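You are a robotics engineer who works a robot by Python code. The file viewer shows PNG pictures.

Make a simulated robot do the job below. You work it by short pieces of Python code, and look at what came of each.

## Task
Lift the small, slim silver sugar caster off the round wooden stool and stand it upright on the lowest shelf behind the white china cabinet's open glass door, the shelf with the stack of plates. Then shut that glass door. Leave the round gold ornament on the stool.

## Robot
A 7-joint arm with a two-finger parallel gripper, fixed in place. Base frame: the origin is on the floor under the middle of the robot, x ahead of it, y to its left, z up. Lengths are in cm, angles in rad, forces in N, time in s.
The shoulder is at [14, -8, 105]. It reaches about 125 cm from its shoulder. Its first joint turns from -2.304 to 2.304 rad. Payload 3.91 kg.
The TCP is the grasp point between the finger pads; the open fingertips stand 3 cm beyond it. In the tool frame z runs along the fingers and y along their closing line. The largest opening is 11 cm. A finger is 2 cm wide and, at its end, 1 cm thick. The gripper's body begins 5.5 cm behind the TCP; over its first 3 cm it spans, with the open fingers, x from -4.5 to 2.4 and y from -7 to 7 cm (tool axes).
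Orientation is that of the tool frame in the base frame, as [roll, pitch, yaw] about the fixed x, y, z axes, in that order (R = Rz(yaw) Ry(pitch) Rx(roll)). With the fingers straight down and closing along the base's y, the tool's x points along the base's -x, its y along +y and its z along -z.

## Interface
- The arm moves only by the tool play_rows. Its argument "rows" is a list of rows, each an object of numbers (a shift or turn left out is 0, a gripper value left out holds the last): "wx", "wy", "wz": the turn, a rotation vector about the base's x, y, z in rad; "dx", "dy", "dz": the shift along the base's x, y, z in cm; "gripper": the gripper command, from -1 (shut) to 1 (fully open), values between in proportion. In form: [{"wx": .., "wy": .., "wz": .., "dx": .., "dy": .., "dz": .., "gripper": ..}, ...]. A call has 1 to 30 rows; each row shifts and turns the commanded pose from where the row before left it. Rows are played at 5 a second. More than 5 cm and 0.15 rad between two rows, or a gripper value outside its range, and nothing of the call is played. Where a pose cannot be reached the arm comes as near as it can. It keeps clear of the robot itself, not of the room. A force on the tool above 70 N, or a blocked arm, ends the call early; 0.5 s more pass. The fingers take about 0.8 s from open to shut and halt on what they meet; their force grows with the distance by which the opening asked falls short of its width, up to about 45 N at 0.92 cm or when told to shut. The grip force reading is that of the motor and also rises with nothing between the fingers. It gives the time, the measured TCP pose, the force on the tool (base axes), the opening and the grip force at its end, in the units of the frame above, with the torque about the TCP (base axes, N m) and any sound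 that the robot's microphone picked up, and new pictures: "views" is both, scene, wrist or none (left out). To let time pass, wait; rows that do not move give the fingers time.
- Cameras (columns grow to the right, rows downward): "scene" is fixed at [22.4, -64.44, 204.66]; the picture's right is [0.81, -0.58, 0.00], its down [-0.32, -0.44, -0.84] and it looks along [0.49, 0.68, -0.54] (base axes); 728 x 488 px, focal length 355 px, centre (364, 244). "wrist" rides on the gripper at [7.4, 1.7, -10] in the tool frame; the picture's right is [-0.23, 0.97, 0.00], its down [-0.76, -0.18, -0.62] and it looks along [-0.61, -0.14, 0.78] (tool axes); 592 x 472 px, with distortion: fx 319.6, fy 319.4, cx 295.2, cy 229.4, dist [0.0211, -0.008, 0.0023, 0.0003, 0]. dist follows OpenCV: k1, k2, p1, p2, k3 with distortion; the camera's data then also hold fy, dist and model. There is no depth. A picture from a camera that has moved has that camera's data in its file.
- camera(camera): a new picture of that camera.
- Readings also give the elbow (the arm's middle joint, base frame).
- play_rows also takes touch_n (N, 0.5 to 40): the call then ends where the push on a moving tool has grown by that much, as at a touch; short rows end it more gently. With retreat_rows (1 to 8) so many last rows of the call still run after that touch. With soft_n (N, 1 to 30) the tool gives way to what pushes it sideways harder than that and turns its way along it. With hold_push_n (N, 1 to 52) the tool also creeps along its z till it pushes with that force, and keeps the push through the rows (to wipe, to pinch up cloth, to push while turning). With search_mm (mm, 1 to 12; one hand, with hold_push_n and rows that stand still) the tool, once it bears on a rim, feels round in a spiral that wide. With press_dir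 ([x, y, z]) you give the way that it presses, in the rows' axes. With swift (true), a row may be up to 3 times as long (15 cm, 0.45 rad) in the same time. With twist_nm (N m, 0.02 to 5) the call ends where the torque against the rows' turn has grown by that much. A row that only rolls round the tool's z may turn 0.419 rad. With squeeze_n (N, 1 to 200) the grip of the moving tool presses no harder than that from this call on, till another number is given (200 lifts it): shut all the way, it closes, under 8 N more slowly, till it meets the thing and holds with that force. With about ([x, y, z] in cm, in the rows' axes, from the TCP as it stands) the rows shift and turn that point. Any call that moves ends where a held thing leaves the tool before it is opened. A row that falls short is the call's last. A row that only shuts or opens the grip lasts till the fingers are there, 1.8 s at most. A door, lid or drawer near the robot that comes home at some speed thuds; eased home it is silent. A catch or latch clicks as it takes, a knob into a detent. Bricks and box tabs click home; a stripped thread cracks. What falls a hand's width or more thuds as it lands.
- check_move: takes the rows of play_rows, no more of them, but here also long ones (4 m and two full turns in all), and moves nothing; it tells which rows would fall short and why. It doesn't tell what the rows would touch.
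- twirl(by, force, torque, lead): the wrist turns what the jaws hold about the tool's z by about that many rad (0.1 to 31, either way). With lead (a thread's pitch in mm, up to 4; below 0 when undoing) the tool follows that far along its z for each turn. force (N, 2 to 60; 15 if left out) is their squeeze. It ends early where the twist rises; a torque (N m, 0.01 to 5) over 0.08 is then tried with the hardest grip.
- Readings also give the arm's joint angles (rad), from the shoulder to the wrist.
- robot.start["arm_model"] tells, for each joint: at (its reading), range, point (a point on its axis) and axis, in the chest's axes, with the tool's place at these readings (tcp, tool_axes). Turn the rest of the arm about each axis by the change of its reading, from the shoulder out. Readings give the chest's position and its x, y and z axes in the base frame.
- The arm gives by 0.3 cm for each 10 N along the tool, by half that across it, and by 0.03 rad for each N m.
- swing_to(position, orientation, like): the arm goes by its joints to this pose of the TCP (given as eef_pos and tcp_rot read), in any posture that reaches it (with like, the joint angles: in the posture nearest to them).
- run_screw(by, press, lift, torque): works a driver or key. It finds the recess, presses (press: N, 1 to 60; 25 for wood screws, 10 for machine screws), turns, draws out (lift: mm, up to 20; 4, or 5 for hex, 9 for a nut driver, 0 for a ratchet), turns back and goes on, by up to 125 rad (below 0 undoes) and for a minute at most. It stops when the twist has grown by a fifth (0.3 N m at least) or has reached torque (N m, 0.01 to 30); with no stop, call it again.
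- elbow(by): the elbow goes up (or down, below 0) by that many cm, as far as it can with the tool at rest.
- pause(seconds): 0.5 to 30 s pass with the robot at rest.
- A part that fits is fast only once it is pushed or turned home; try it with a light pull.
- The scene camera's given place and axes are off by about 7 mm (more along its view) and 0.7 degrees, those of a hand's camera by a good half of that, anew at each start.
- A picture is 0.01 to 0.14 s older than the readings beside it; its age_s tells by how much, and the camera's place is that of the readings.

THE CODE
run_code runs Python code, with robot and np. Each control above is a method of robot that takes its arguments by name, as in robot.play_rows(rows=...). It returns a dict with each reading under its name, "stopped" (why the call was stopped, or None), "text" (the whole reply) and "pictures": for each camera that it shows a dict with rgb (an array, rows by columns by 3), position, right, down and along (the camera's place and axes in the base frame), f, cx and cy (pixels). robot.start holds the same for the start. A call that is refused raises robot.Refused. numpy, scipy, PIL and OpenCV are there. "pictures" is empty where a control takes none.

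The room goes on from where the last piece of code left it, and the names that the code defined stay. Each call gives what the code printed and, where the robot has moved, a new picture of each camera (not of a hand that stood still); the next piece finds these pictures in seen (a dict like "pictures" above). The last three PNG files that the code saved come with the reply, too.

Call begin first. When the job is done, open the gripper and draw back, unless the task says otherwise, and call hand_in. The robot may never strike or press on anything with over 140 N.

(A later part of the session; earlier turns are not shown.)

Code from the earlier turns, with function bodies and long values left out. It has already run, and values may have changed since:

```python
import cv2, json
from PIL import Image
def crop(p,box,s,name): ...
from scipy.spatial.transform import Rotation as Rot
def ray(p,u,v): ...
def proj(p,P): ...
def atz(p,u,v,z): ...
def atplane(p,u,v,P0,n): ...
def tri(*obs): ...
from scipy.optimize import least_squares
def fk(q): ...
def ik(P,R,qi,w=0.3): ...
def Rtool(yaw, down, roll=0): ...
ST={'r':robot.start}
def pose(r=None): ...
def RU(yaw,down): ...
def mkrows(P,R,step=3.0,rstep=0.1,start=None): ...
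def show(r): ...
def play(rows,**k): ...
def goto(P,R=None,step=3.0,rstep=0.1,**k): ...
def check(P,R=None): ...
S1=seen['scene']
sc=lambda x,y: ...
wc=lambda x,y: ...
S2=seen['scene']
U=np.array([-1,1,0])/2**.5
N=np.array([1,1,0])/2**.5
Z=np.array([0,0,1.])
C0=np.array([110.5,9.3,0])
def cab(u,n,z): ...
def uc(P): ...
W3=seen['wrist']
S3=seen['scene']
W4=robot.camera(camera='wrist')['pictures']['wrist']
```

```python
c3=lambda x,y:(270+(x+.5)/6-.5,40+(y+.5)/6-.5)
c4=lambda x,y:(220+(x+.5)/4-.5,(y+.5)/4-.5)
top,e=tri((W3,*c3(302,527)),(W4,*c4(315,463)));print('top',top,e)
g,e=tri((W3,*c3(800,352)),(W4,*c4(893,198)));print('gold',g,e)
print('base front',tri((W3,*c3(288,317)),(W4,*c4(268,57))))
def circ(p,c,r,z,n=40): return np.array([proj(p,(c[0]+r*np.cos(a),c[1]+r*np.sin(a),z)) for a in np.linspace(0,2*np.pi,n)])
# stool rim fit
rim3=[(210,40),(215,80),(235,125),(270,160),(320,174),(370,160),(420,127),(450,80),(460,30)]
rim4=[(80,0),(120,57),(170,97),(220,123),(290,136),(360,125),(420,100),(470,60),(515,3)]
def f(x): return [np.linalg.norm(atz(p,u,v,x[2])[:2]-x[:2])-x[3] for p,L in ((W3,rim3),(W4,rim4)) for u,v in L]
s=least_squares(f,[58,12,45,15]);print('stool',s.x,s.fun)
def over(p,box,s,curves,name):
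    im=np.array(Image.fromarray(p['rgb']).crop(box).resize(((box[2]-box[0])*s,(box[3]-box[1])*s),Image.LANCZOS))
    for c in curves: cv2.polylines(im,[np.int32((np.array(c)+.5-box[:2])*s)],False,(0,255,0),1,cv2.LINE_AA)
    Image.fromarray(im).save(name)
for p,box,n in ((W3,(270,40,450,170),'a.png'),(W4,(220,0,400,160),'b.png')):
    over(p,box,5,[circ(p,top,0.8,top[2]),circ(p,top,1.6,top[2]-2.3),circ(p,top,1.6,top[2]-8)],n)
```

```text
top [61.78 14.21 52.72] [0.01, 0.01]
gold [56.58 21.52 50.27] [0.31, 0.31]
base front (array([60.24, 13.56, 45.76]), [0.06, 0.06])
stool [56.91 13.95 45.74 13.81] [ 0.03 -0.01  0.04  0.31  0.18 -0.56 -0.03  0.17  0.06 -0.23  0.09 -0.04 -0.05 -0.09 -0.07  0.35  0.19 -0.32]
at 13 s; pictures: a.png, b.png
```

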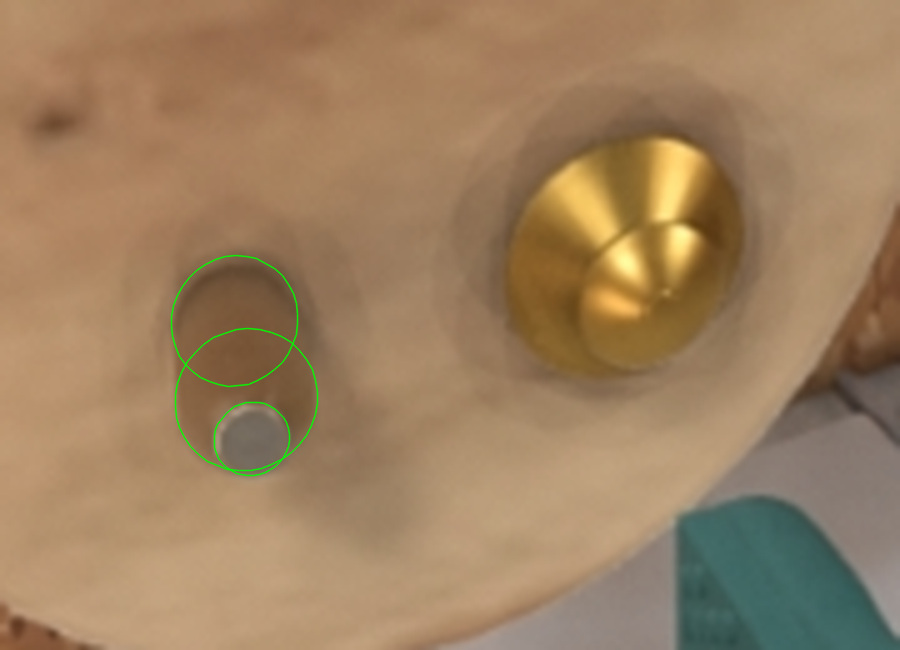

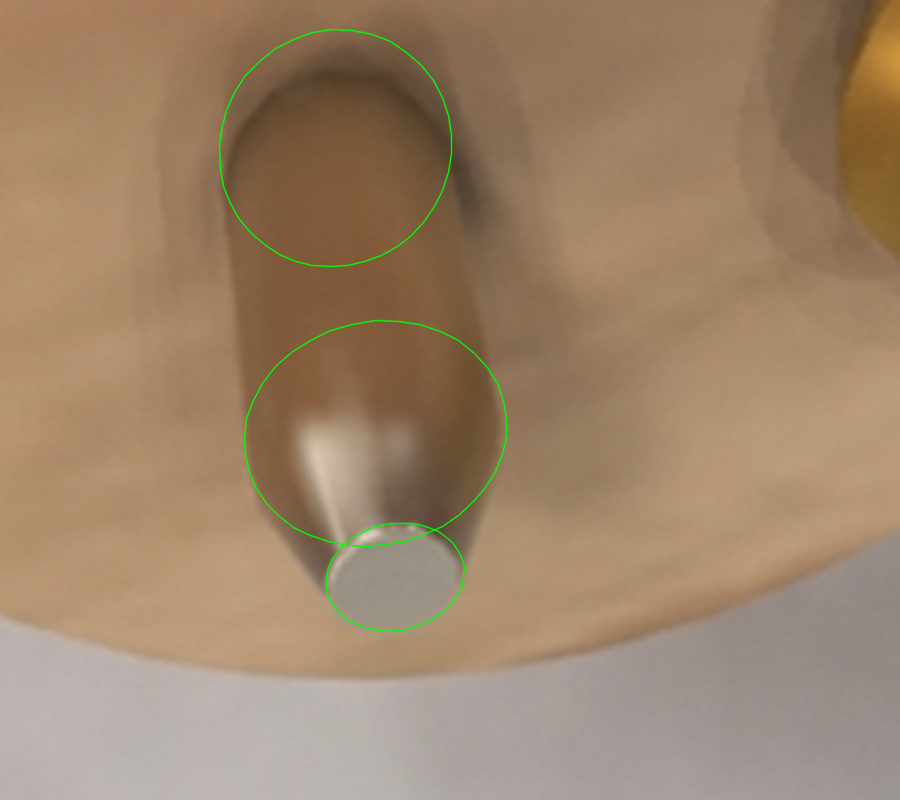

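```python
RG=RU(45,48); G=np.array([top[0],top[1],49.5])-0.6*RG[:,2]
pre=G-6*RG[:,2]
check(pre,RG); check(G,RG)
rows=mkrows(pre,RG,1.5,0.07)
for x in rows: x['gripper']=0.2
r=play(rows+[{},{}])
W5=robot.camera(camera='wrist')['pictures']['wrist']
over(W5,(150,20,450,290),3,[circ(W5,top,0.8,top[2]),circ(W5,top,1.55,top[2]-1.7),circ(W5,top,1.55,45.7)],'a.png')
```

```text
every row is in reach
every row is in reach
t 14.3 pos [58.82, 10.88, 54.65] rot [3.142, 0.741, -2.352] F [-0.4, -0.3, 0.2] T [-0.01, -0.01, -0.02] w 6.62 gf 0.1 
  q [-0.194, 1.274, 0.049, 2.3, -0.384, -1.105, -0.302] elbow [66.04, 2.66, 116.62] stopped None
  > mean force: [0.55, 0.5, 0.25]
  > joints allow a turn about the tool's z of: [5.236, -3.491]
at 14 s; pictures: scene, wrist, a.png
```

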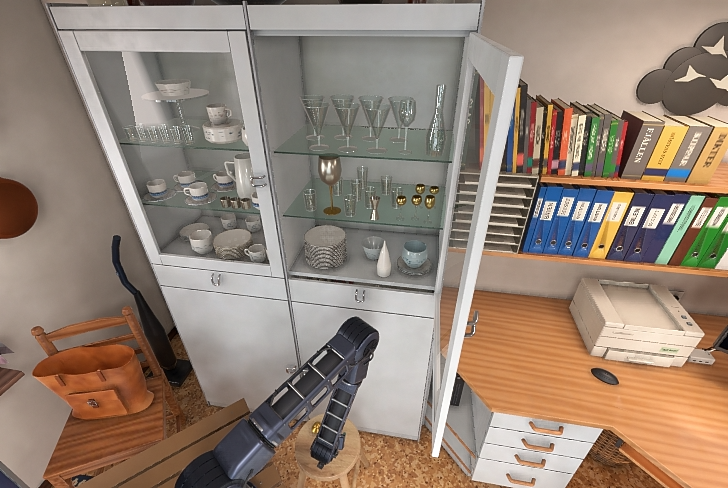

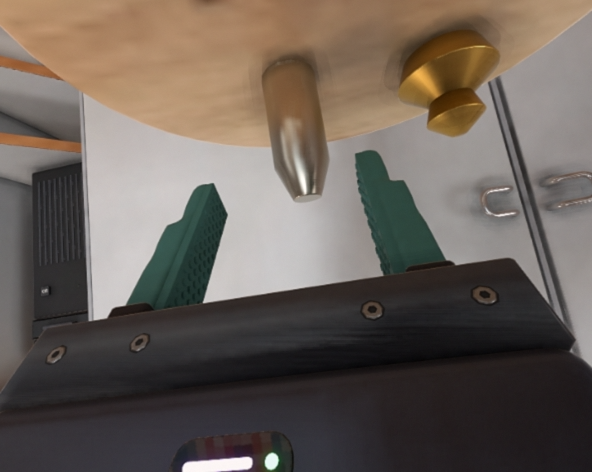

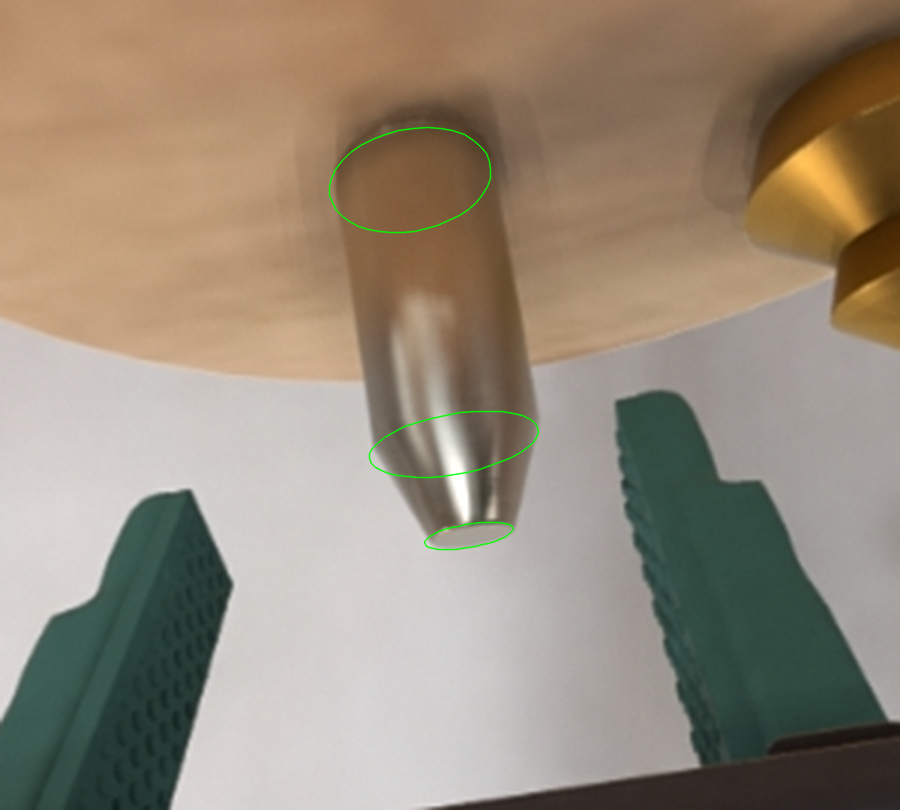

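```python
r=goto(G,RG,step=0.6,touch_n=5)
W6=robot.camera(camera='wrist')['pictures']['wrist']
p,R=pose();w=r['width']/2
fing=[[proj(W6,p+R@np.array(v)) for v in ((1,s*w,-4),(1,s*w,3),(-1,s*w,3),(-1,s*w,-4))] for s in (1,-1)]
over(W6,(130,60,460,340),3,fing+[circ(W6,top,0.8,top[2]),circ(W6,top,1.55,top[2]-1.7),circ(W6,top,1.55,45.6)],'a.png')
print(R.T@(np.array([top[0],top[1],49.5])-p))
```

```text
t 17.3 pos [61.3, 14.08, 49.82] rot [-3.14, 0.732, -2.351] F [-0.1, 0.1, 0.8] T [-0.02, -0.05, 0.01] w 6.62 gf 0.1 
  q [-0.227, 1.344, 0.073, 2.175, -0.344, -1.044, -0.291] elbow [66.14, 4.32, 112.62] stopped None
  > joints allow a turn about the tool's z of: [3.316, -3.491]
[-0.11 -0.25  0.53]
at 17 s; pictures: scene, wrist, a.png
```

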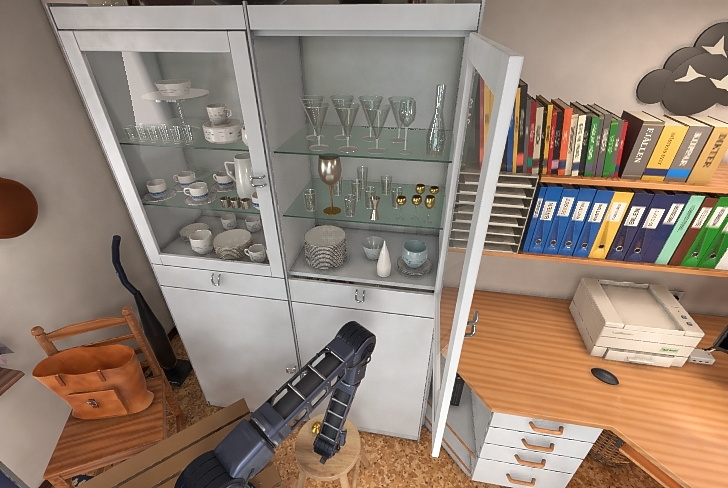

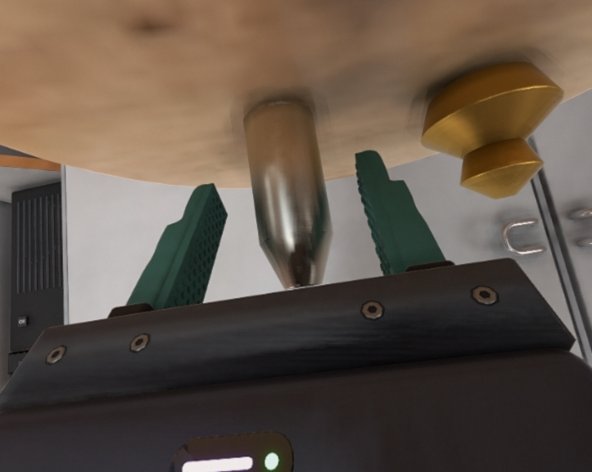

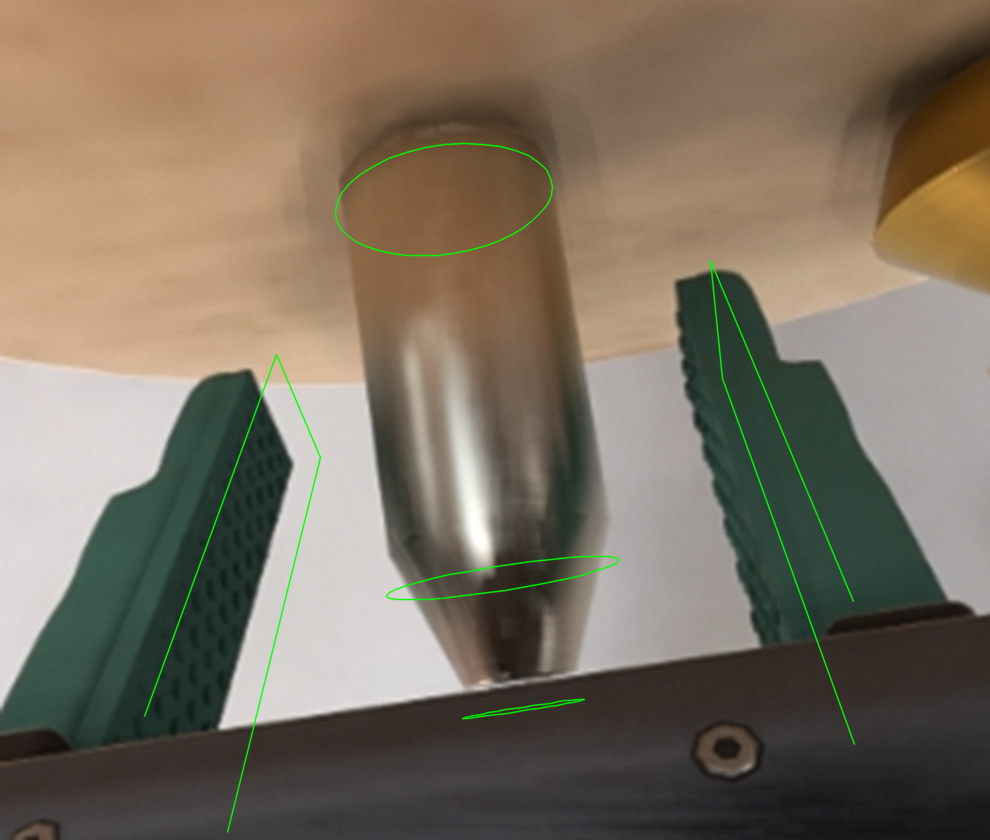

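```python
p,R=pose()
r=goto(p+0.15*R[:,1]-0.3*Z,RG,step=0.3)
r=play([{'gripper':-0.1},{},{'gripper':-0.3},{},{}])
r=play([{'gripper':-1},{},{},{},{},{}],squeeze_n=18)
PG,RGm=pose()
```

```text
t 18.2 pos [61.29, 14.17, 49.46] rot [-3.14, 0.73, -2.361] F [0.0, -0.2, -0.5] T [0.0, -0.01, 0.01] w 6.62 gf 0.0 
  q [-0.23, 1.353, 0.077, 2.168, -0.332, -1.047, -0.291] elbow [66.33, 4.75, 112.74] stopped None
  > joints allow a turn about the tool's z of: [3.316, -3.491]
t 20.1 pos [61.3, 14.17, 49.47] rot [-3.14, 0.73, -2.361] F [0.9, -1.2, -1.0] T [-0.03, -0.05, 0.0] w 3.89 gf 0.0 
  q [-0.23, 1.353, 0.077, 2.168, -0.332, -1.047, -0.291] elbow [66.33, 4.75, 112.74] stopped None
  > mean force: [-0.11, -0.02, 0.08]
  > joints allow a turn about the tool's z of: [3.316, -3.491]
t 22.1 pos [61.37, 14.2, 49.56] rot [-3.14, 0.73, -2.361] F [-0.2, -0.7, -1.2] T [-0.01, 0.0, 0.02] w 3.11 gf 16.9 
  q [-0.23, 1.351, 0.077, 2.169, -0.332, -1.045, -0.291] elbow [66.33, 4.75, 112.74] stopped None
  > mean force: [-0.1, -0.25, 0.12]
  > joints allow a turn about the tool's z of: [3.316, -3.491]
at 22 s; pictures: scene, wrist
```

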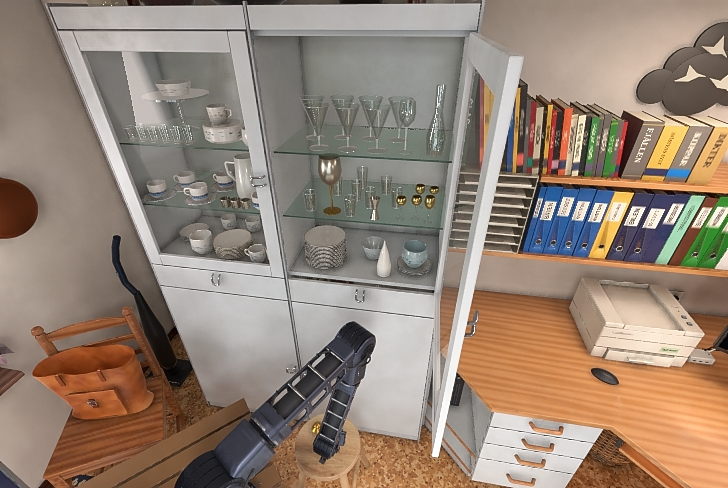

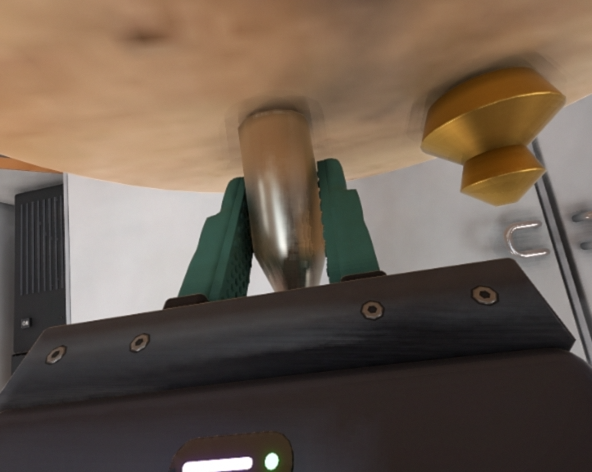

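```python
W7=seen['wrist']
r=goto(PG+3*Z,RGm,step=0.6)
r=goto(PG+np.array([2,1,14]),RGm,step=1.8)
# plan the way up
q=np.array(r['joint angles'])
for P in [(66,17,75),(70,20,90),(72,22,105),(73,24,119),cab(33,-6,119),cab(33,6,119)]:
    q,e=ik(np.array(P,float),RGm,q);pts=fk(q)[2];print(np.round(P,1),'cab',uc(P),q,round(e,2),'elbow',uc(pts[3]),'wrist',uc(pts[5]))
```

```text
t 23.7 pos [61.1, 14.21, 52.65] rot [-3.14, 0.73, -2.361] F [1.3, -0.6, -1.9] T [-0.01, 0.01, 0.0] w 3.11 gf 16.7 
  q [-0.229, 1.293, 0.082, 2.22, -0.328, -1.038, -0.291] elbow [65.74, 4.46, 115.56] stopped None
  > joints allow a turn about the tool's z of: [3.491, -3.491]
t 25.6 pos [63.26, 15.17, 63.87] rot [-3.14, 0.73, -2.361] F [-0.2, 0.1, 0.1] T [-0.04, 0.01, -0.03] w 3.11 gf 16.6 
  q [-0.216, 1.049, 0.11, 2.33, -0.325, -0.908, -0.25] elbow [61.71, 2.83, 128.18] stopped None
  > joints allow a turn about the tool's z of: [4.189, -4.363]
[66 17 75] cab [ 36.91 -26.02  75.  ] [-0.2   0.79  0.16  2.37 -0.34 -0.7  -0.17] 0.0 elbow [ 33.6  -45.53 139.93] wrist [ 37.   -39.69  90.27]
[70 20 90] cab [ 36.2  -21.07  90.  ] [-0.09  0.5   0.32  2.32 -0.42 -0.36 -0.01] 0.0 elbow [ 38.12 -56.62 150.33] wrist [ 36.29 -34.74 105.27]
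[ 72  22 105] cab [ 36.2  -18.24 105.  ] [-0.09  0.26  0.35  2.22 -1.52 -0.16  1.19] 0.05 elbow [ 45.55 -65.66 156.14] wrist [ 36.31 -31.92 120.25]
[ 73  24 119] cab [ 36.91 -16.12 119.  ] [-0.34  0.11  0.09  2.05 -2.47 -0.36  2.23] 0.02 elbow [ 52.01 -71.14 158.3 ] wrist [ 37.01 -29.79 134.27]
[ 82.9  28.4 119. ] cab [ 33.  -6. 119.] [-0.4   0.29  0.03  1.81 -2.55 -0.41  2.32] 0.0 elbow [ 48.71 -62.26 155.58] wrist [ 33.1  -19.66 134.28]
[ 91.4  36.9 119. ] cab [ 33.   6. 119.] [-0.52  0.48 -0.06  1.51 -2.65 -0.49  2.48] 0.0 elbow [ 48.17 -52.51 150.83] wrist [ 33.1   -7.67 134.28]
at 26 s; pictures: scene, wrist
```

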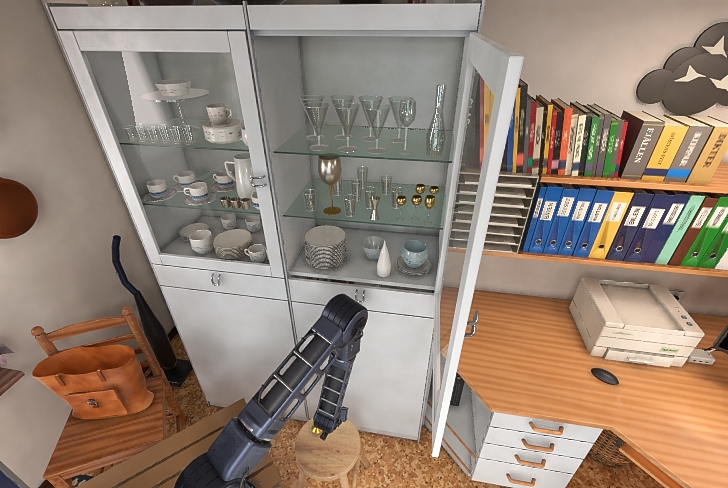

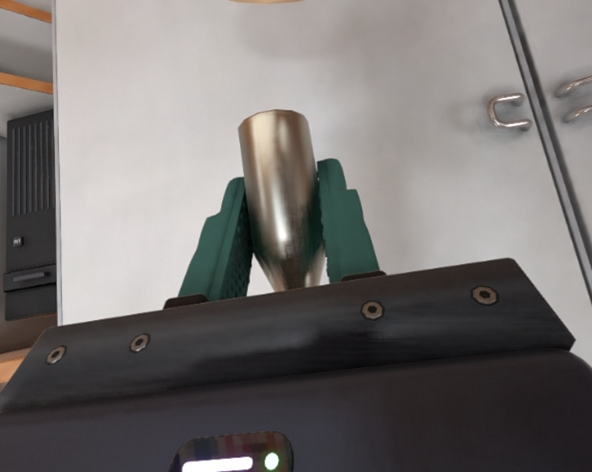

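```python
def yawR(deg): return Rot.from_rotvec([0,0,np.radians(deg-45)]).as_matrix()@RGm
r=goto((66,17,76),yawR(28),step=2,rstep=0.05)
r=goto((69,19,90),yawR(28),step=2.5)
```

```text
t 27.5 pos [66.1, 16.73, 75.62] rot [3.138, 0.728, -2.662] F [1.0, 0.2, -1.5] T [-0.05, 0.01, 0.01] w 3.11 gf 17.0 
  q [-0.293, 0.78, 0.147, 2.396, 0.026, -0.757, -0.15] elbow [53.06, 4.52, 140.26] stopped None
  > joints allow a turn about the tool's z of: [5.061, -4.712]
t 29.2 pos [68.88, 18.86, 89.82] rot [-3.134, 0.733, -2.655] F [0.5, -0.7, -0.4] T [0.01, -0.03, -0.02] w 3.11 gf 16.5 
  q [-0.307, 0.476, 0.157, 2.374, 0.079, -0.436, -0.15] elbow [41.02, 1.29, 151.26] stopped None
  > joints allow a turn about the tool's z of: [5.061, -5.061]
at 29 s; pictures: scene, wrist
```

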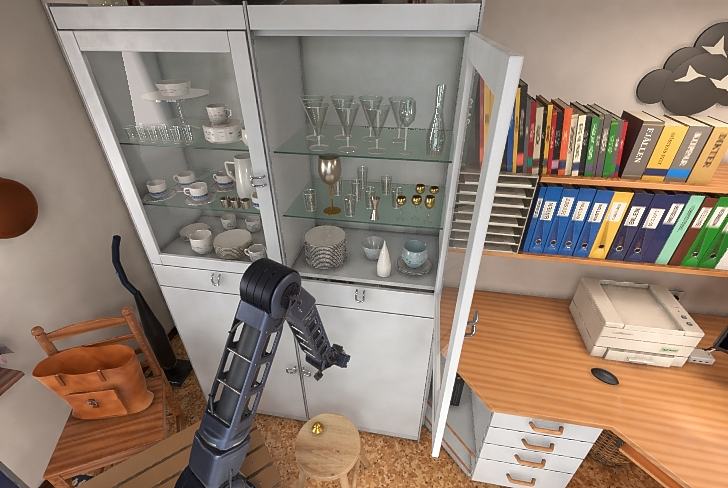

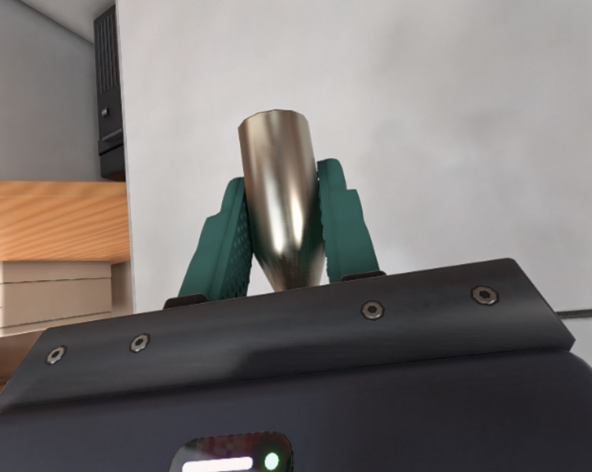

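```python
r=goto((72,21,106),yawR(29),step=2.5)
r=goto((73,21.5,122),yawR(30),step=2.5)
r=goto(cab(33,-9,121),yawR(42),step=2,rstep=0.05)
```

```text
t 31.0 pos [72.22, 21.51, 106.11] rot [3.135, 0.729, -2.644] F [-0.5, 0.3, -1.7] T [0.01, -0.01, -0.01] w 3.11 gf 16.5 
  q [-0.319, 0.227, 0.155, 2.225, 0.101, -0.037, -0.145] elbow [29.19, -2.18, 156.67] stopped None
  > joints allow a turn about the tool's z of: [4.538, -4.363]
t 32.9 pos [72.67, 21.43, 122.25] rot [-3.134, 0.731, -2.616] F [0.4, 0.1, -0.6] T [0.02, 0.02, 0.01] w 3.11 gf 16.7 
  q [-0.3, 0.044, 0.155, 2.061, 0.113, 0.309, -0.164] elbow [20.22, -5.32, 158.94] stopped None
  > joints allow a turn about the tool's z of: [3.142, -2.967]
t 34.5 pos [81.05, 26.16, 120.95] rot [-3.135, 0.731, -2.414] F [-0.2, -0.5, -1.2] T [0.01, 0.0, 0.0] w 3.11 gf 17.6 
  q [-0.166, 0.234, 0.29, 1.861, 0.365, 0.374, -0.595] elbow [30.12, -3.94, 156.55] stopped None
  > joints allow a turn about the tool's z of: [4.014, -3.665]
at 34 s; pictures: scene, wrist
```

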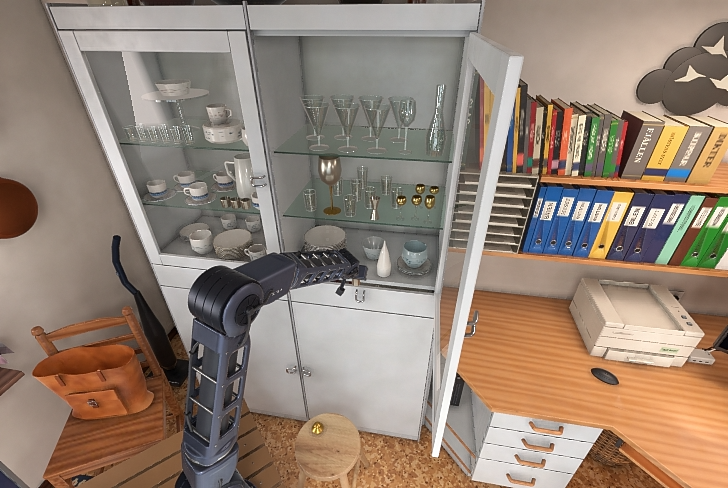

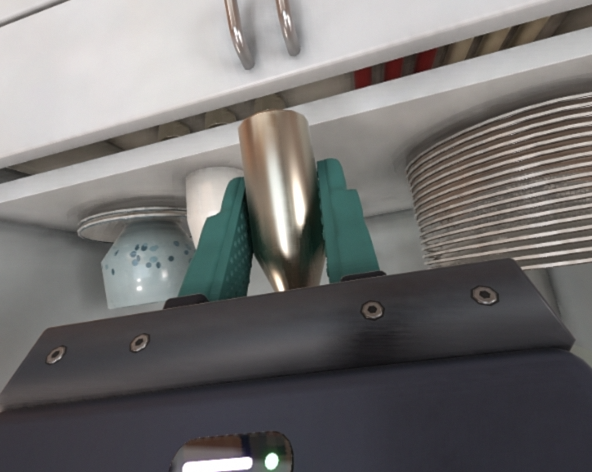

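```python
W8=seen['wrist']
cur=[[proj(W8,cab(u,0,112.2)) for u in np.linspace(0,55,20)],circ(W8,cab(22.8,5.6,0),2.5,112.2),circ(W8,cab(49.1,13.4,0),9.8,113.5),circ(W8,cab(49.1,13.4,0),9.8,123.6),circ(W8,cab(33,6.5,0),1.55,112.2)]
over(W8,(0,0,592,330),2,cur,'a.png')
r=goto(cab(33,-1,118.5),yawR(43),step=1.2,touch_n=5)
```

```text
t 38.2 pos [86.4, 31.96, 118.3] rot [3.136, 0.728, -2.404] F [-0.6, -0.5, 0.1] T [0.01, 0.01, -0.01] w 3.11 gf 16.5 
  q [-0.269, 0.382, 0.241, 1.705, 0.279, 0.375, -0.504] elbow [37.2, -0.62, 153.39] stopped None
  > joints allow a turn about the tool's z of: [4.189, -3.665]
at 38 s; pictures: scene, wrist, a.png
```

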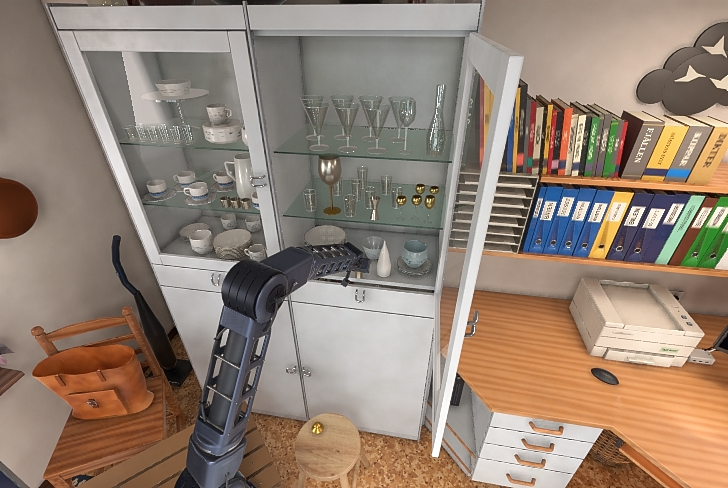

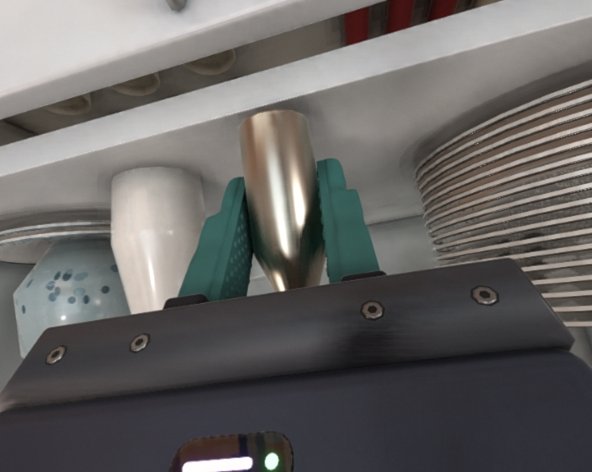

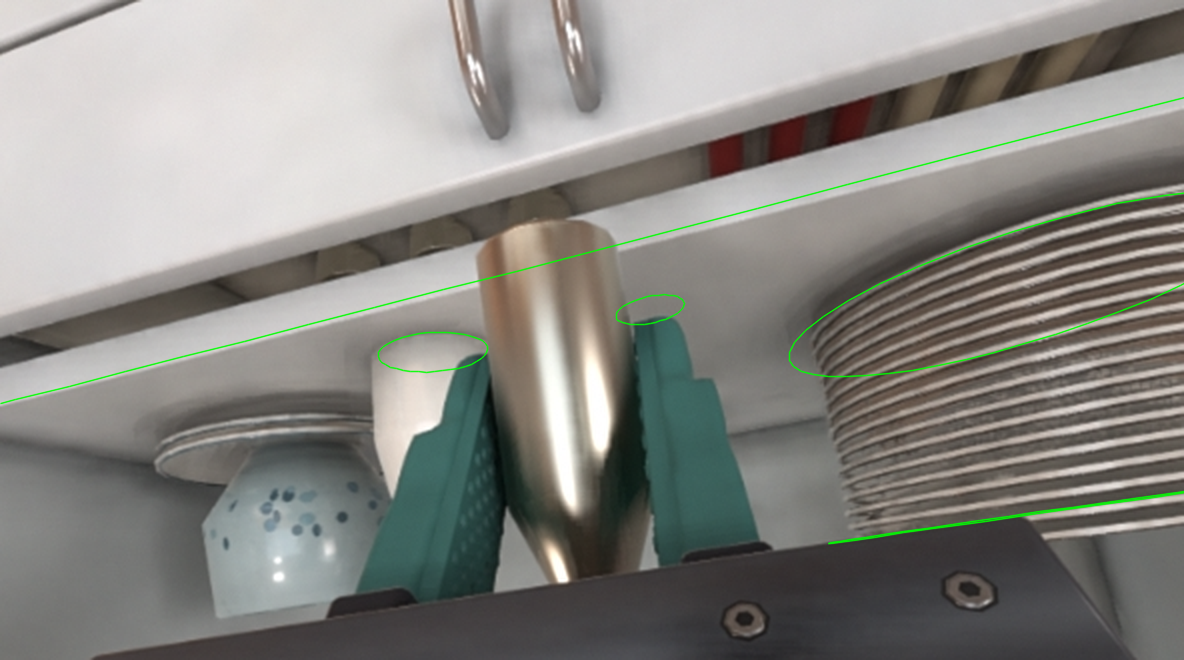

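```python
r=goto(cab(33.5,5.6,117.6),yawR(44),step=0.6,touch_n=3)
r=robot.pause(seconds=0.8);ST['r']=r;show(r)
print(uc(pose()[0]), Rot.from_matrix(pose()[1]@yawR(44).T).as_rotvec()*57.3)
```

```text
t 41.3 pos [90.96, 36.94, 117.53] rot [-3.137, 0.725, -2.369] F [0.0, 0.4, -0.4] T [0.01, -0.01, 0.03] w 3.11 gf 16.3 
  q [-0.344, 0.49, 0.201, 1.546, 0.223, 0.417, -0.456] elbow [41.22, 2.72, 150.63] stopped None
  > joints allow a turn about the tool's z of: [4.014, -3.491]
t 42.1 pos [90.94, 36.94, 117.52] rot [-3.136, 0.728, -2.368] F [-0.6, 0.9, -0.7] T [0.01, 0.0, -0.03] w 3.11 gf 16.6 
  q [-0.344, 0.49, 0.201, 1.546, 0.223, 0.417, -0.456] elbow [41.22, 2.72, 150.63] stopped None
  > mean force: [-0.07, -0.44, -0.75]
[ 33.38   5.71 117.52] [-0.2  -0.04  0.45]
at 42 s; pictures: scene, wrist
```

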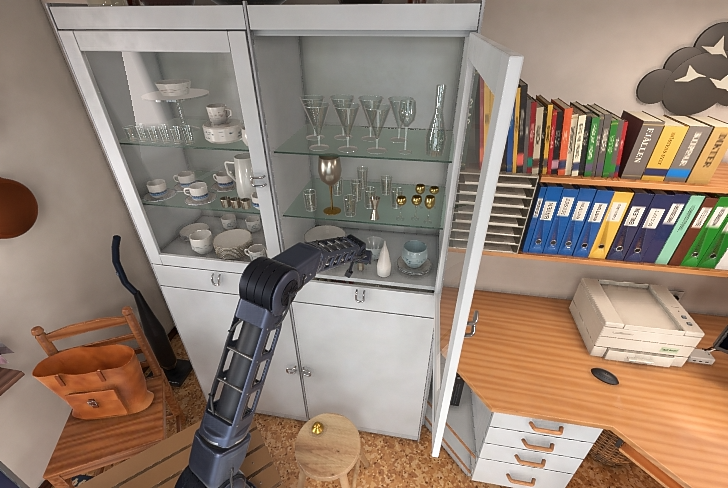

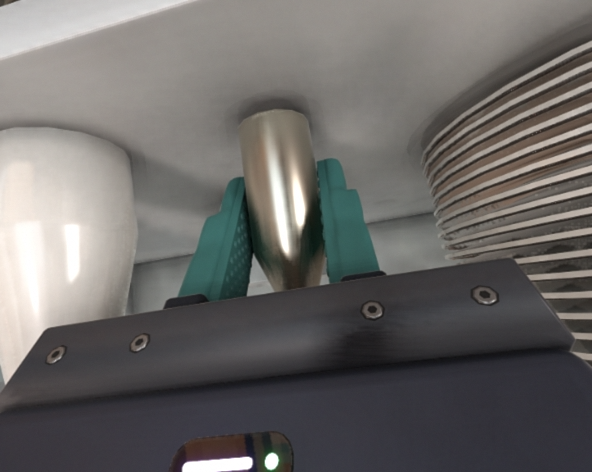

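```python
r=play([{'dz':-0.1}]*22,touch_n=2.5)
r=robot.pause(seconds=0.8);ST['r']=r;show(r)
print(uc(pose()[0]))
```

```text
t 44.5 pos [90.88, 37.09, 117.13] rot [-3.138, 0.728, -2.369] F [0.6, -0.1, -0.7] T [-0.01, 0.0, -0.03] w 3.11 gf 16.7 
  q [-0.346, 0.496, 0.201, 1.548, 0.222, 0.41, -0.456] elbow [41.59, 3.03, 150.5] stopped stopped in row 10: the force on the tool changed by as much as was asked; the commanded pose now lies on the row's line, as far along as the tool got
  > joints allow a turn about the tool's z of: [4.014, -3.491]
  > stopped in row 10: the force on the tool changed by as much as was asked; the commanded pose now lies on the row's line, as far along as the tool got
t 45.3 pos [90.87, 37.09, 117.14] rot [-3.137, 0.729, -2.368] F [0.7, 0.5, -1.1] T [0.01, 0.04, 0.0] w 3.11 gf 16.7 
  q [-0.346, 0.496, 0.201, 1.548, 0.222, 0.41, -0.456] elbow [41.59, 3.03, 150.5] stopped None
  > mean force: [-0.05, 0.04, -0.98]
[ 33.53   5.77 117.14]
at 45 s; pictures: scene, wrist
```

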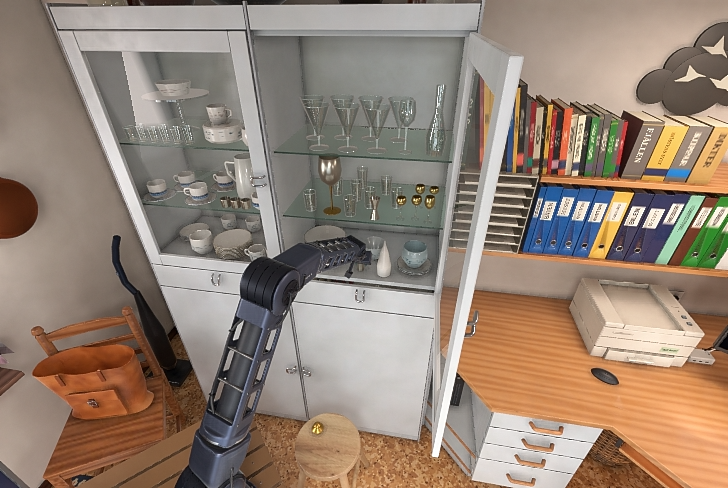

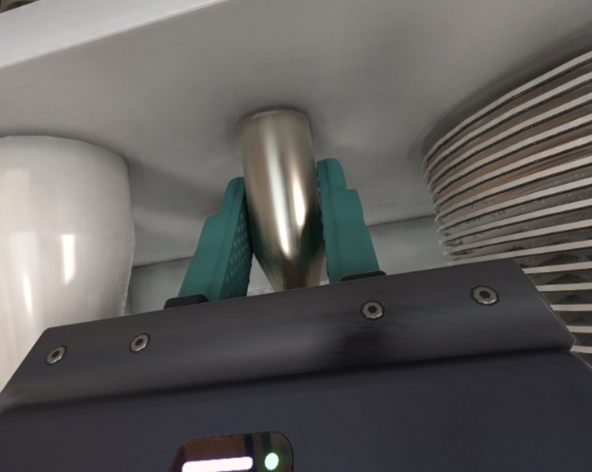

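```python
import re
def meanF(r):
    m=re.search(r'mean force: (\[.*?\])',r['text']); return np.array(json.loads(m.group(1)))
for i in range(8):
    r=robot.play_rows(rows=[{'dz':-0.15},{},{}]); r=robot.pause(seconds=0.8); ST['r']=r
    F=meanF(r); print(uc(r['eef_pos']),F,r['torque'],r['width'])
    if F[2]>0.3 or np.linalg.norm(F[:2])>1.5: break
```

```text
[ 33.57   5.81 117.02] [-0.27  0.23 -0.21] [-0.03, -0.01, 0.0] 3.11
[ 33.55   5.69 116.92] [0.63 0.59 2.74] [0.07, -0.06, 0.0] 3.11
at 48 s; pictures: scene, wrist
```

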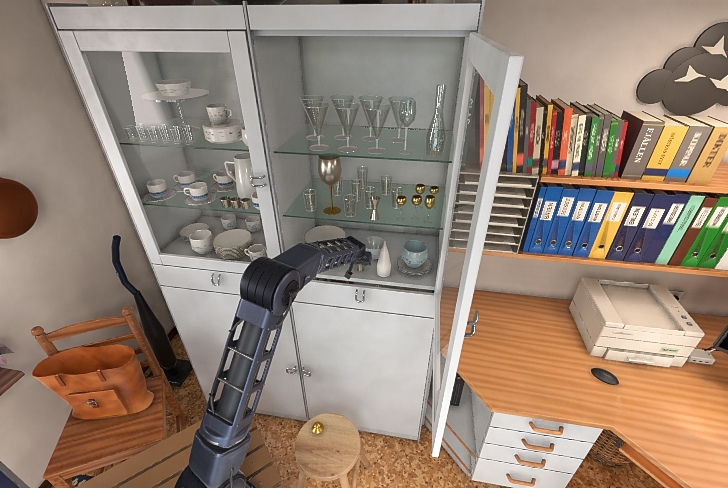

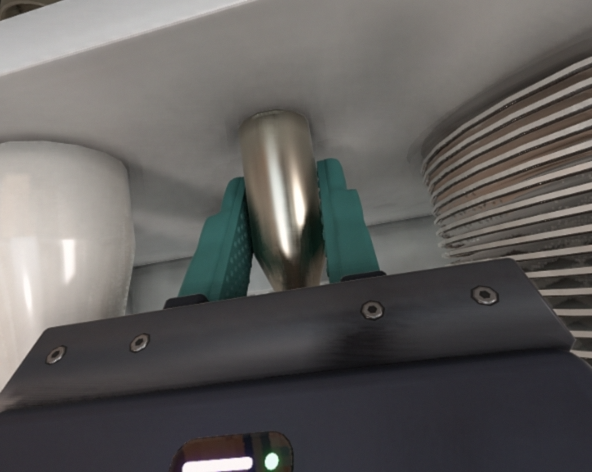

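```python
r=play([{'dz':0.06},{}])
r=play([{'gripper':-0.35},{},{'gripper':-0.25},{},{'gripper':-0.1},{'gripper':0.05},{},{},{}])
```

```text
t 48.8 pos [90.81, 37.05, 116.93] rot [-3.137, 0.73, -2.368] F [0.0, 0.5, 0.4] T [0.0, 0.03, 0.0] w 3.11 gf 16.8 
  q [-0.342, 0.496, 0.204, 1.553, 0.223, 0.405, -0.457] elbow [41.62, 2.75, 150.73] stopped None
  > joints allow a turn about the tool's z of: [4.014, -3.491]
t 52.2 pos [90.79, 36.98, 116.92] rot [-3.137, 0.729, -2.368] F [0.1, 0.4, -0.4] T [-0.04, 0.02, -0.01] w 5.83 gf 0.0 
  q [-0.342, 0.496, 0.204, 1.552, 0.223, 0.405, -0.457] elbow [41.43, 2.83, 150.39] stopped None
  > mean force: [-0.13, 0.16, -0.01]
  > joints allow a turn about the tool's z of: [4.014, -3.491]
at 52 s; pictures: scene, wrist
```

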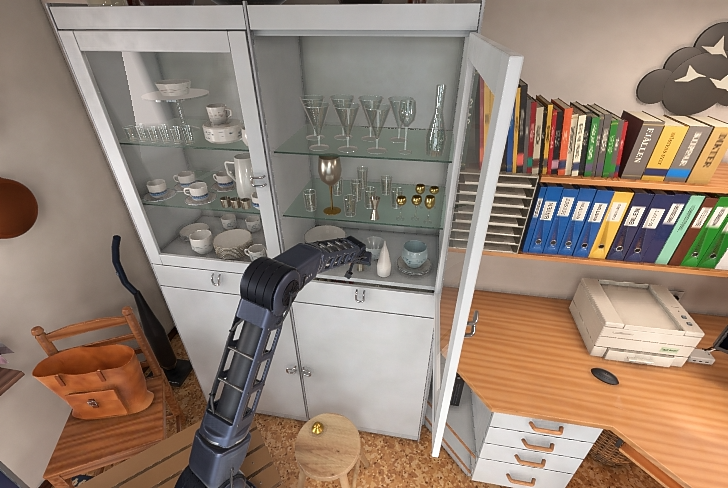

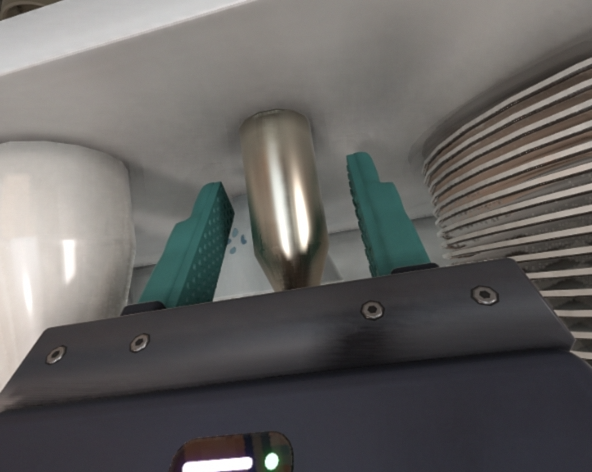

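```python
r=goto(cab(33.5,-1,119),None,step=0.8)
r=goto(cab(34,-18,125),None,step=2)
```

```text
t 54.5 pos [86.13, 32.3, 119.14] rot [-3.137, 0.729, -2.368] F [0.4, 0.1, 0.2] T [0.03, 0.02, 0.0] w 5.83 gf 0.0 
  q [-0.253, 0.375, 0.265, 1.7, 0.272, 0.389, -0.52] elbow [36.81, -0.81, 153.77] stopped None
  > joints allow a turn about the tool's z of: [4.014, -3.491]
t 56.9 pos [73.89, 20.78, 124.97] rot [-3.138, 0.73, -2.37] F [0.2, 0.2, -0.6] T [0.0, 0.0, -0.02] w 5.83 gf 0.1 
  q [-0.003, 0.052, 0.377, 1.997, 0.55, 0.468, -0.813] elbow [20.87, -6.25, 158.98] stopped None
  > joints allow a turn about the tool's z of: [3.84, -2.269]
at 57 s; pictures: scene, wrist
```

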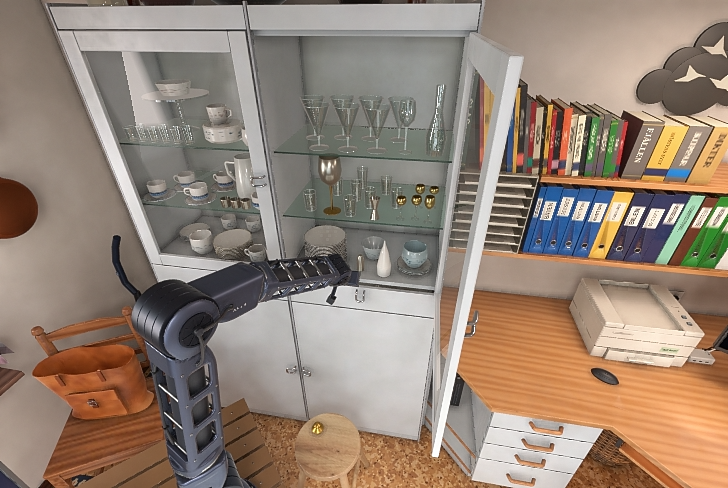

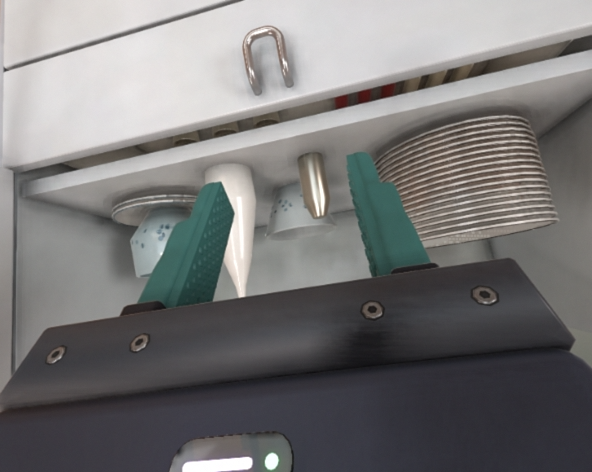

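```python
W9=seen['wrist']
print('left handle',uc(atplane(S3,259,181,cab(0,-5,0),N)))
print('door handle',uc(atplane(S3,474,322,cab(-4,0,0),U)),'top tip',uc(atplane(S3,516,56,cab(0,0,0),U)),'bottom tip',uc(atplane(S3,435,456,cab(0,0,0),U)))
print('top hinge',uc(atplane(S3,473,33,cab(0,-2,0),N)))
check((60,-4,132),RU(-15,58))
r=goto((60,-4,132),RU(-15,58),step=2.5,rstep=0.08)
```

```text
left handle [ 65.57  -5.   155.71]
door handle [ -4.   -57.   150.03] top tip [  0.   -64.19 200.57] bottom tip [  0.   -65.52 110.85]
top hinge [ -0.53  -2.   200.73]
every row is in reach
t 60.2 pos [59.75, -4.12, 131.8] rot [3.132, 0.559, 2.875] F [0.4, 0.3, 0.5] T [-0.01, 0.02, -0.01] w 5.83 gf 0.0 
  q [0.37, -0.37, 0.403, 2.164, -0.019, 0.782, 0.321] elbow [-0.14, -0.61, 156.97] stopped None
  > joints allow a turn about the tool's z of: [3.84, -4.363]
at 60 s; pictures: scene, wrist
```

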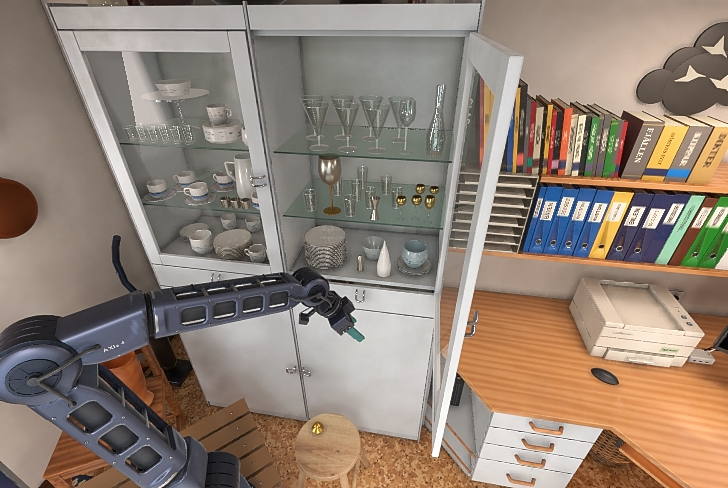

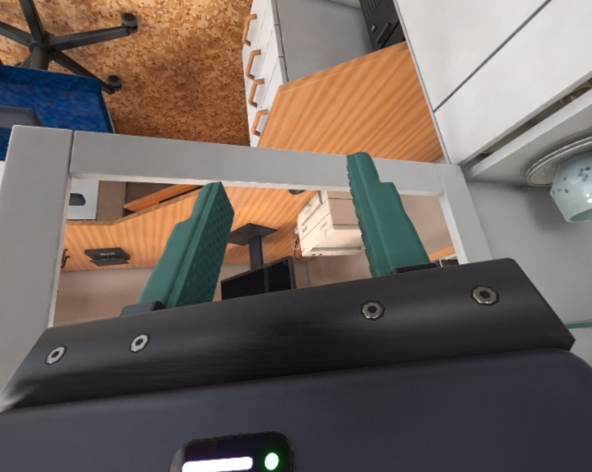

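```python
W10=seen['wrist'];S10=seen['scene']
crop(S10,(415,420,465,470),12,'a.png')
crop(W10,(0,90,200,260),5,'b.png')
X,e=tri((S10,432,456),(W10,13,124));print('bottom tip inner',uc(X),e)
for z in (110.5,111.5): print(z,uc(atz(W10,13,124,z)),uc(atz(W10,75,131,z)),uc(atz(W10,434,163,z)),uc(atz(W10,460,165,z)))
HU,HN=0.0,-2.0
def doorpt(th,r,off,z):
    t=np.radians(th); d=np.sin(t)*U-np.cos(t)*N; nin=np.cos(t)*U+np.sin(t)*N
    return cab(HU,HN,z)+r*d-off*nin
def doorco(P,th):
    t=np.radians(th); d=np.sin(t)*U-np.cos(t)*N; nin=np.cos(t)*U+np.sin(t)*N
    v=np.array(P)-cab(HU,HN,0); return np.array([v@d,-v@nin,v[2]])
def segclear(a,b,th):
    m=1e9
    for s in np.linspace(0,1,20):
        c=doorco(a+(b-a)*s,th); m=min(m,np.hypot(max(0,c[0]-63.5),max(0,abs(c[1])-1)))
    return m
def yawof(th): return np.interp(th,[0,20,45,70,90],[80,80,72,55,45])
q=np.array([0.9,-0.1,0,2.1,1.2,1.0,-1.0])
for th in range(0,91,10):
    R=RU(yawof(th),35); tip=doorpt(th,60,2,134); P=tip-3*R[:,2]
    q,e=ik(P,R,q);q[2]*=0.5;q,e=ik(P,R,q);pts=fk(q)[2]
    print(th,P,q,round(e,2),'elb',pts[3],'wr',pts[5],'clear',round(segclear(pts[3],pts[5],th),1))
```

```text
bottom tip inner [  1.   -65.76 110.29] [0.46, 0.46]
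110.5 [  1.82 -65.83 110.5 ] [  1.56 -60.36 110.5 ] [  1.57  -9.14 110.5 ] [  1.65  -3.54 110.5 ]
111.5 [  3.18 -65.2  111.5 ] [  2.93 -59.94 111.5 ] [  2.94 -10.7  111.5 ] [  3.02  -5.31 111.5 ]
0 [ 67.65 -38.37 135.72] [ 0.87  0.29  0.16  1.53  0.77  1.83 -2.1 ] 0.0 elb [ 27.25 -22.63 155.54] wr [ 64.72 -54.92 147.47] clear 13.2
10 [ 60.66 -30.59 135.72] [ 0.84  0.1   0.11  1.78  0.79  1.8  -2.15] 0.0 elb [ 20.92 -14.91 158.37] wr [ 57.73 -47.13 147.47] clear 13.4
20 [ 55.13 -21.7  135.72] [ 0.78 -0.08  0.1   1.98  0.83  1.76 -2.14] 0.0 elb [ 14.29  -7.66 159.25] wr [ 52.2  -38.24 147.47] clear 14.2
30 [ 51.09 -11.97 135.72] [ 0.71 -0.27  0.13  2.14  0.91  1.68 -2.03] 0.0 elb [  6.7   -0.91 158.29] wr [ 47.25 -28.32 147.47] clear 16.0
40 [ 48.79  -1.69 135.72] [ 0.63 -0.43  0.21  2.25  1.03  1.56 -1.88] 0.0 elb [ -0.46   3.61 155.99] wr [ 44.05 -17.81 147.47] clear 18.1
50 [ 48.24   8.83 135.72] [ 0.54 -0.54  0.35  2.3   1.16  1.37 -1.68] 0.0 elb [ -6.05   5.68 153.53] wr [ 42.11  -6.8  147.47] clear 19.6
60 [ 49.45  19.32 135.72] [ 0.48 -0.58  0.55  2.27  1.27  1.11 -1.47] 0.0 elb [ -8.34   6.15 152.38] wr [ 41.51   4.51 147.47] clear 19.8
70 [ 52.45  29.42 135.72] [ 0.5  -0.53  0.8   2.17  1.3   0.84 -1.26] 0.0 elb [ -6.15   6.65 153.2 ] wr [ 42.82  15.66 147.47] clear 20.0
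80 [ 57.21  38.78 135.72] [ 0.75 -0.51  1.15  2.01  1.3   0.71 -1.09] 0.0 elb [ -1.38  11.89 153.08] wr [ 46.41  25.91 147.47] clear 20.2
90 [ 63.51  47.16 135.72] [ 1.13 -0.75  1.34  1.81  1.46  0.85 -0.96] 0.0 elb [  2.35  26.44 145.27] wr [ 51.63  35.28 147.47] clear 20.3
at 60 s; pictures: a.png, b.png
```

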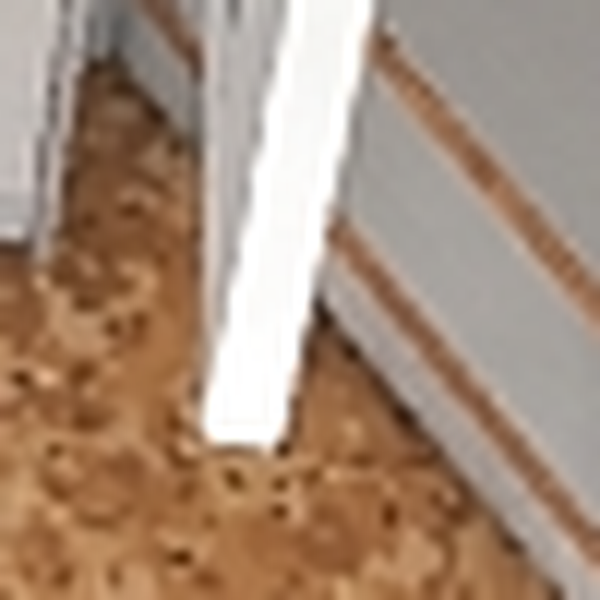

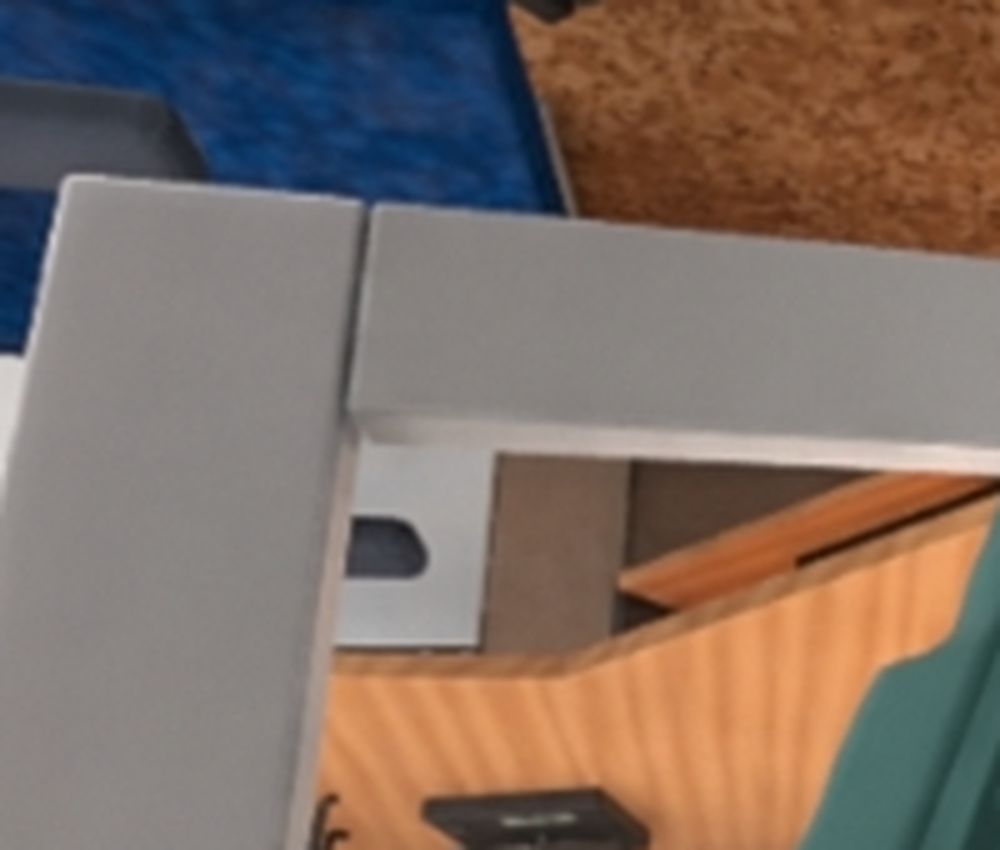

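```python
HU,HN=0.5,-2.5
for u in (100,115,130): print('lamp ray',atplane(S10,25,208,cab(u,0,0),U))
check((47,-27,133),RU(-15,58))
rows=mkrows((47,-27,133),RU(-15,58),2.5,0.08)
for x in rows: x['gripper']=-1
r=play(rows)
check((49,-48,133),RU(20,50))
r=goto((49,-48,133),RU(20,50),step=2.5,rstep=0.08)
```

```text
lamp ray [  1.48  41.7  166.97]
lamp ray [ -2.01  59.42 160.67]
lamp ray [ -5.51  77.14 154.38]
every row is in reach
t 63.1 pos [47.16, -27.02, 133.4] rot [-3.135, 0.558, 2.884] F [-0.7, -1.5, -0.6] T [0.01, -0.01, 0.02] w 0.43 gf 0.0 
  q [0.318, -0.515, -0.178, 2.243, 0.042, 0.862, -0.258] elbow [-8.03, -1.46, 154.06] stopped None
  > joints allow a turn about the tool's z of: [4.363, -4.014]
every row is in reach
t 65.5 pos [49.04, -47.99, 132.64] rot [3.141, 0.697, -2.791] F [-0.6, 0.6, 0.0] T [0.0, 0.02, -0.01] w 0.0 gf 22.1 
  q [-0.332, -0.264, -1.225, 1.948, 0.468, 1.094, -1.436] elbow [3.33, -16.19, 157.57] stopped None
  > joints allow a turn about the tool's z of: [4.538, -2.967]
at 65 s; pictures: scene, wrist
```

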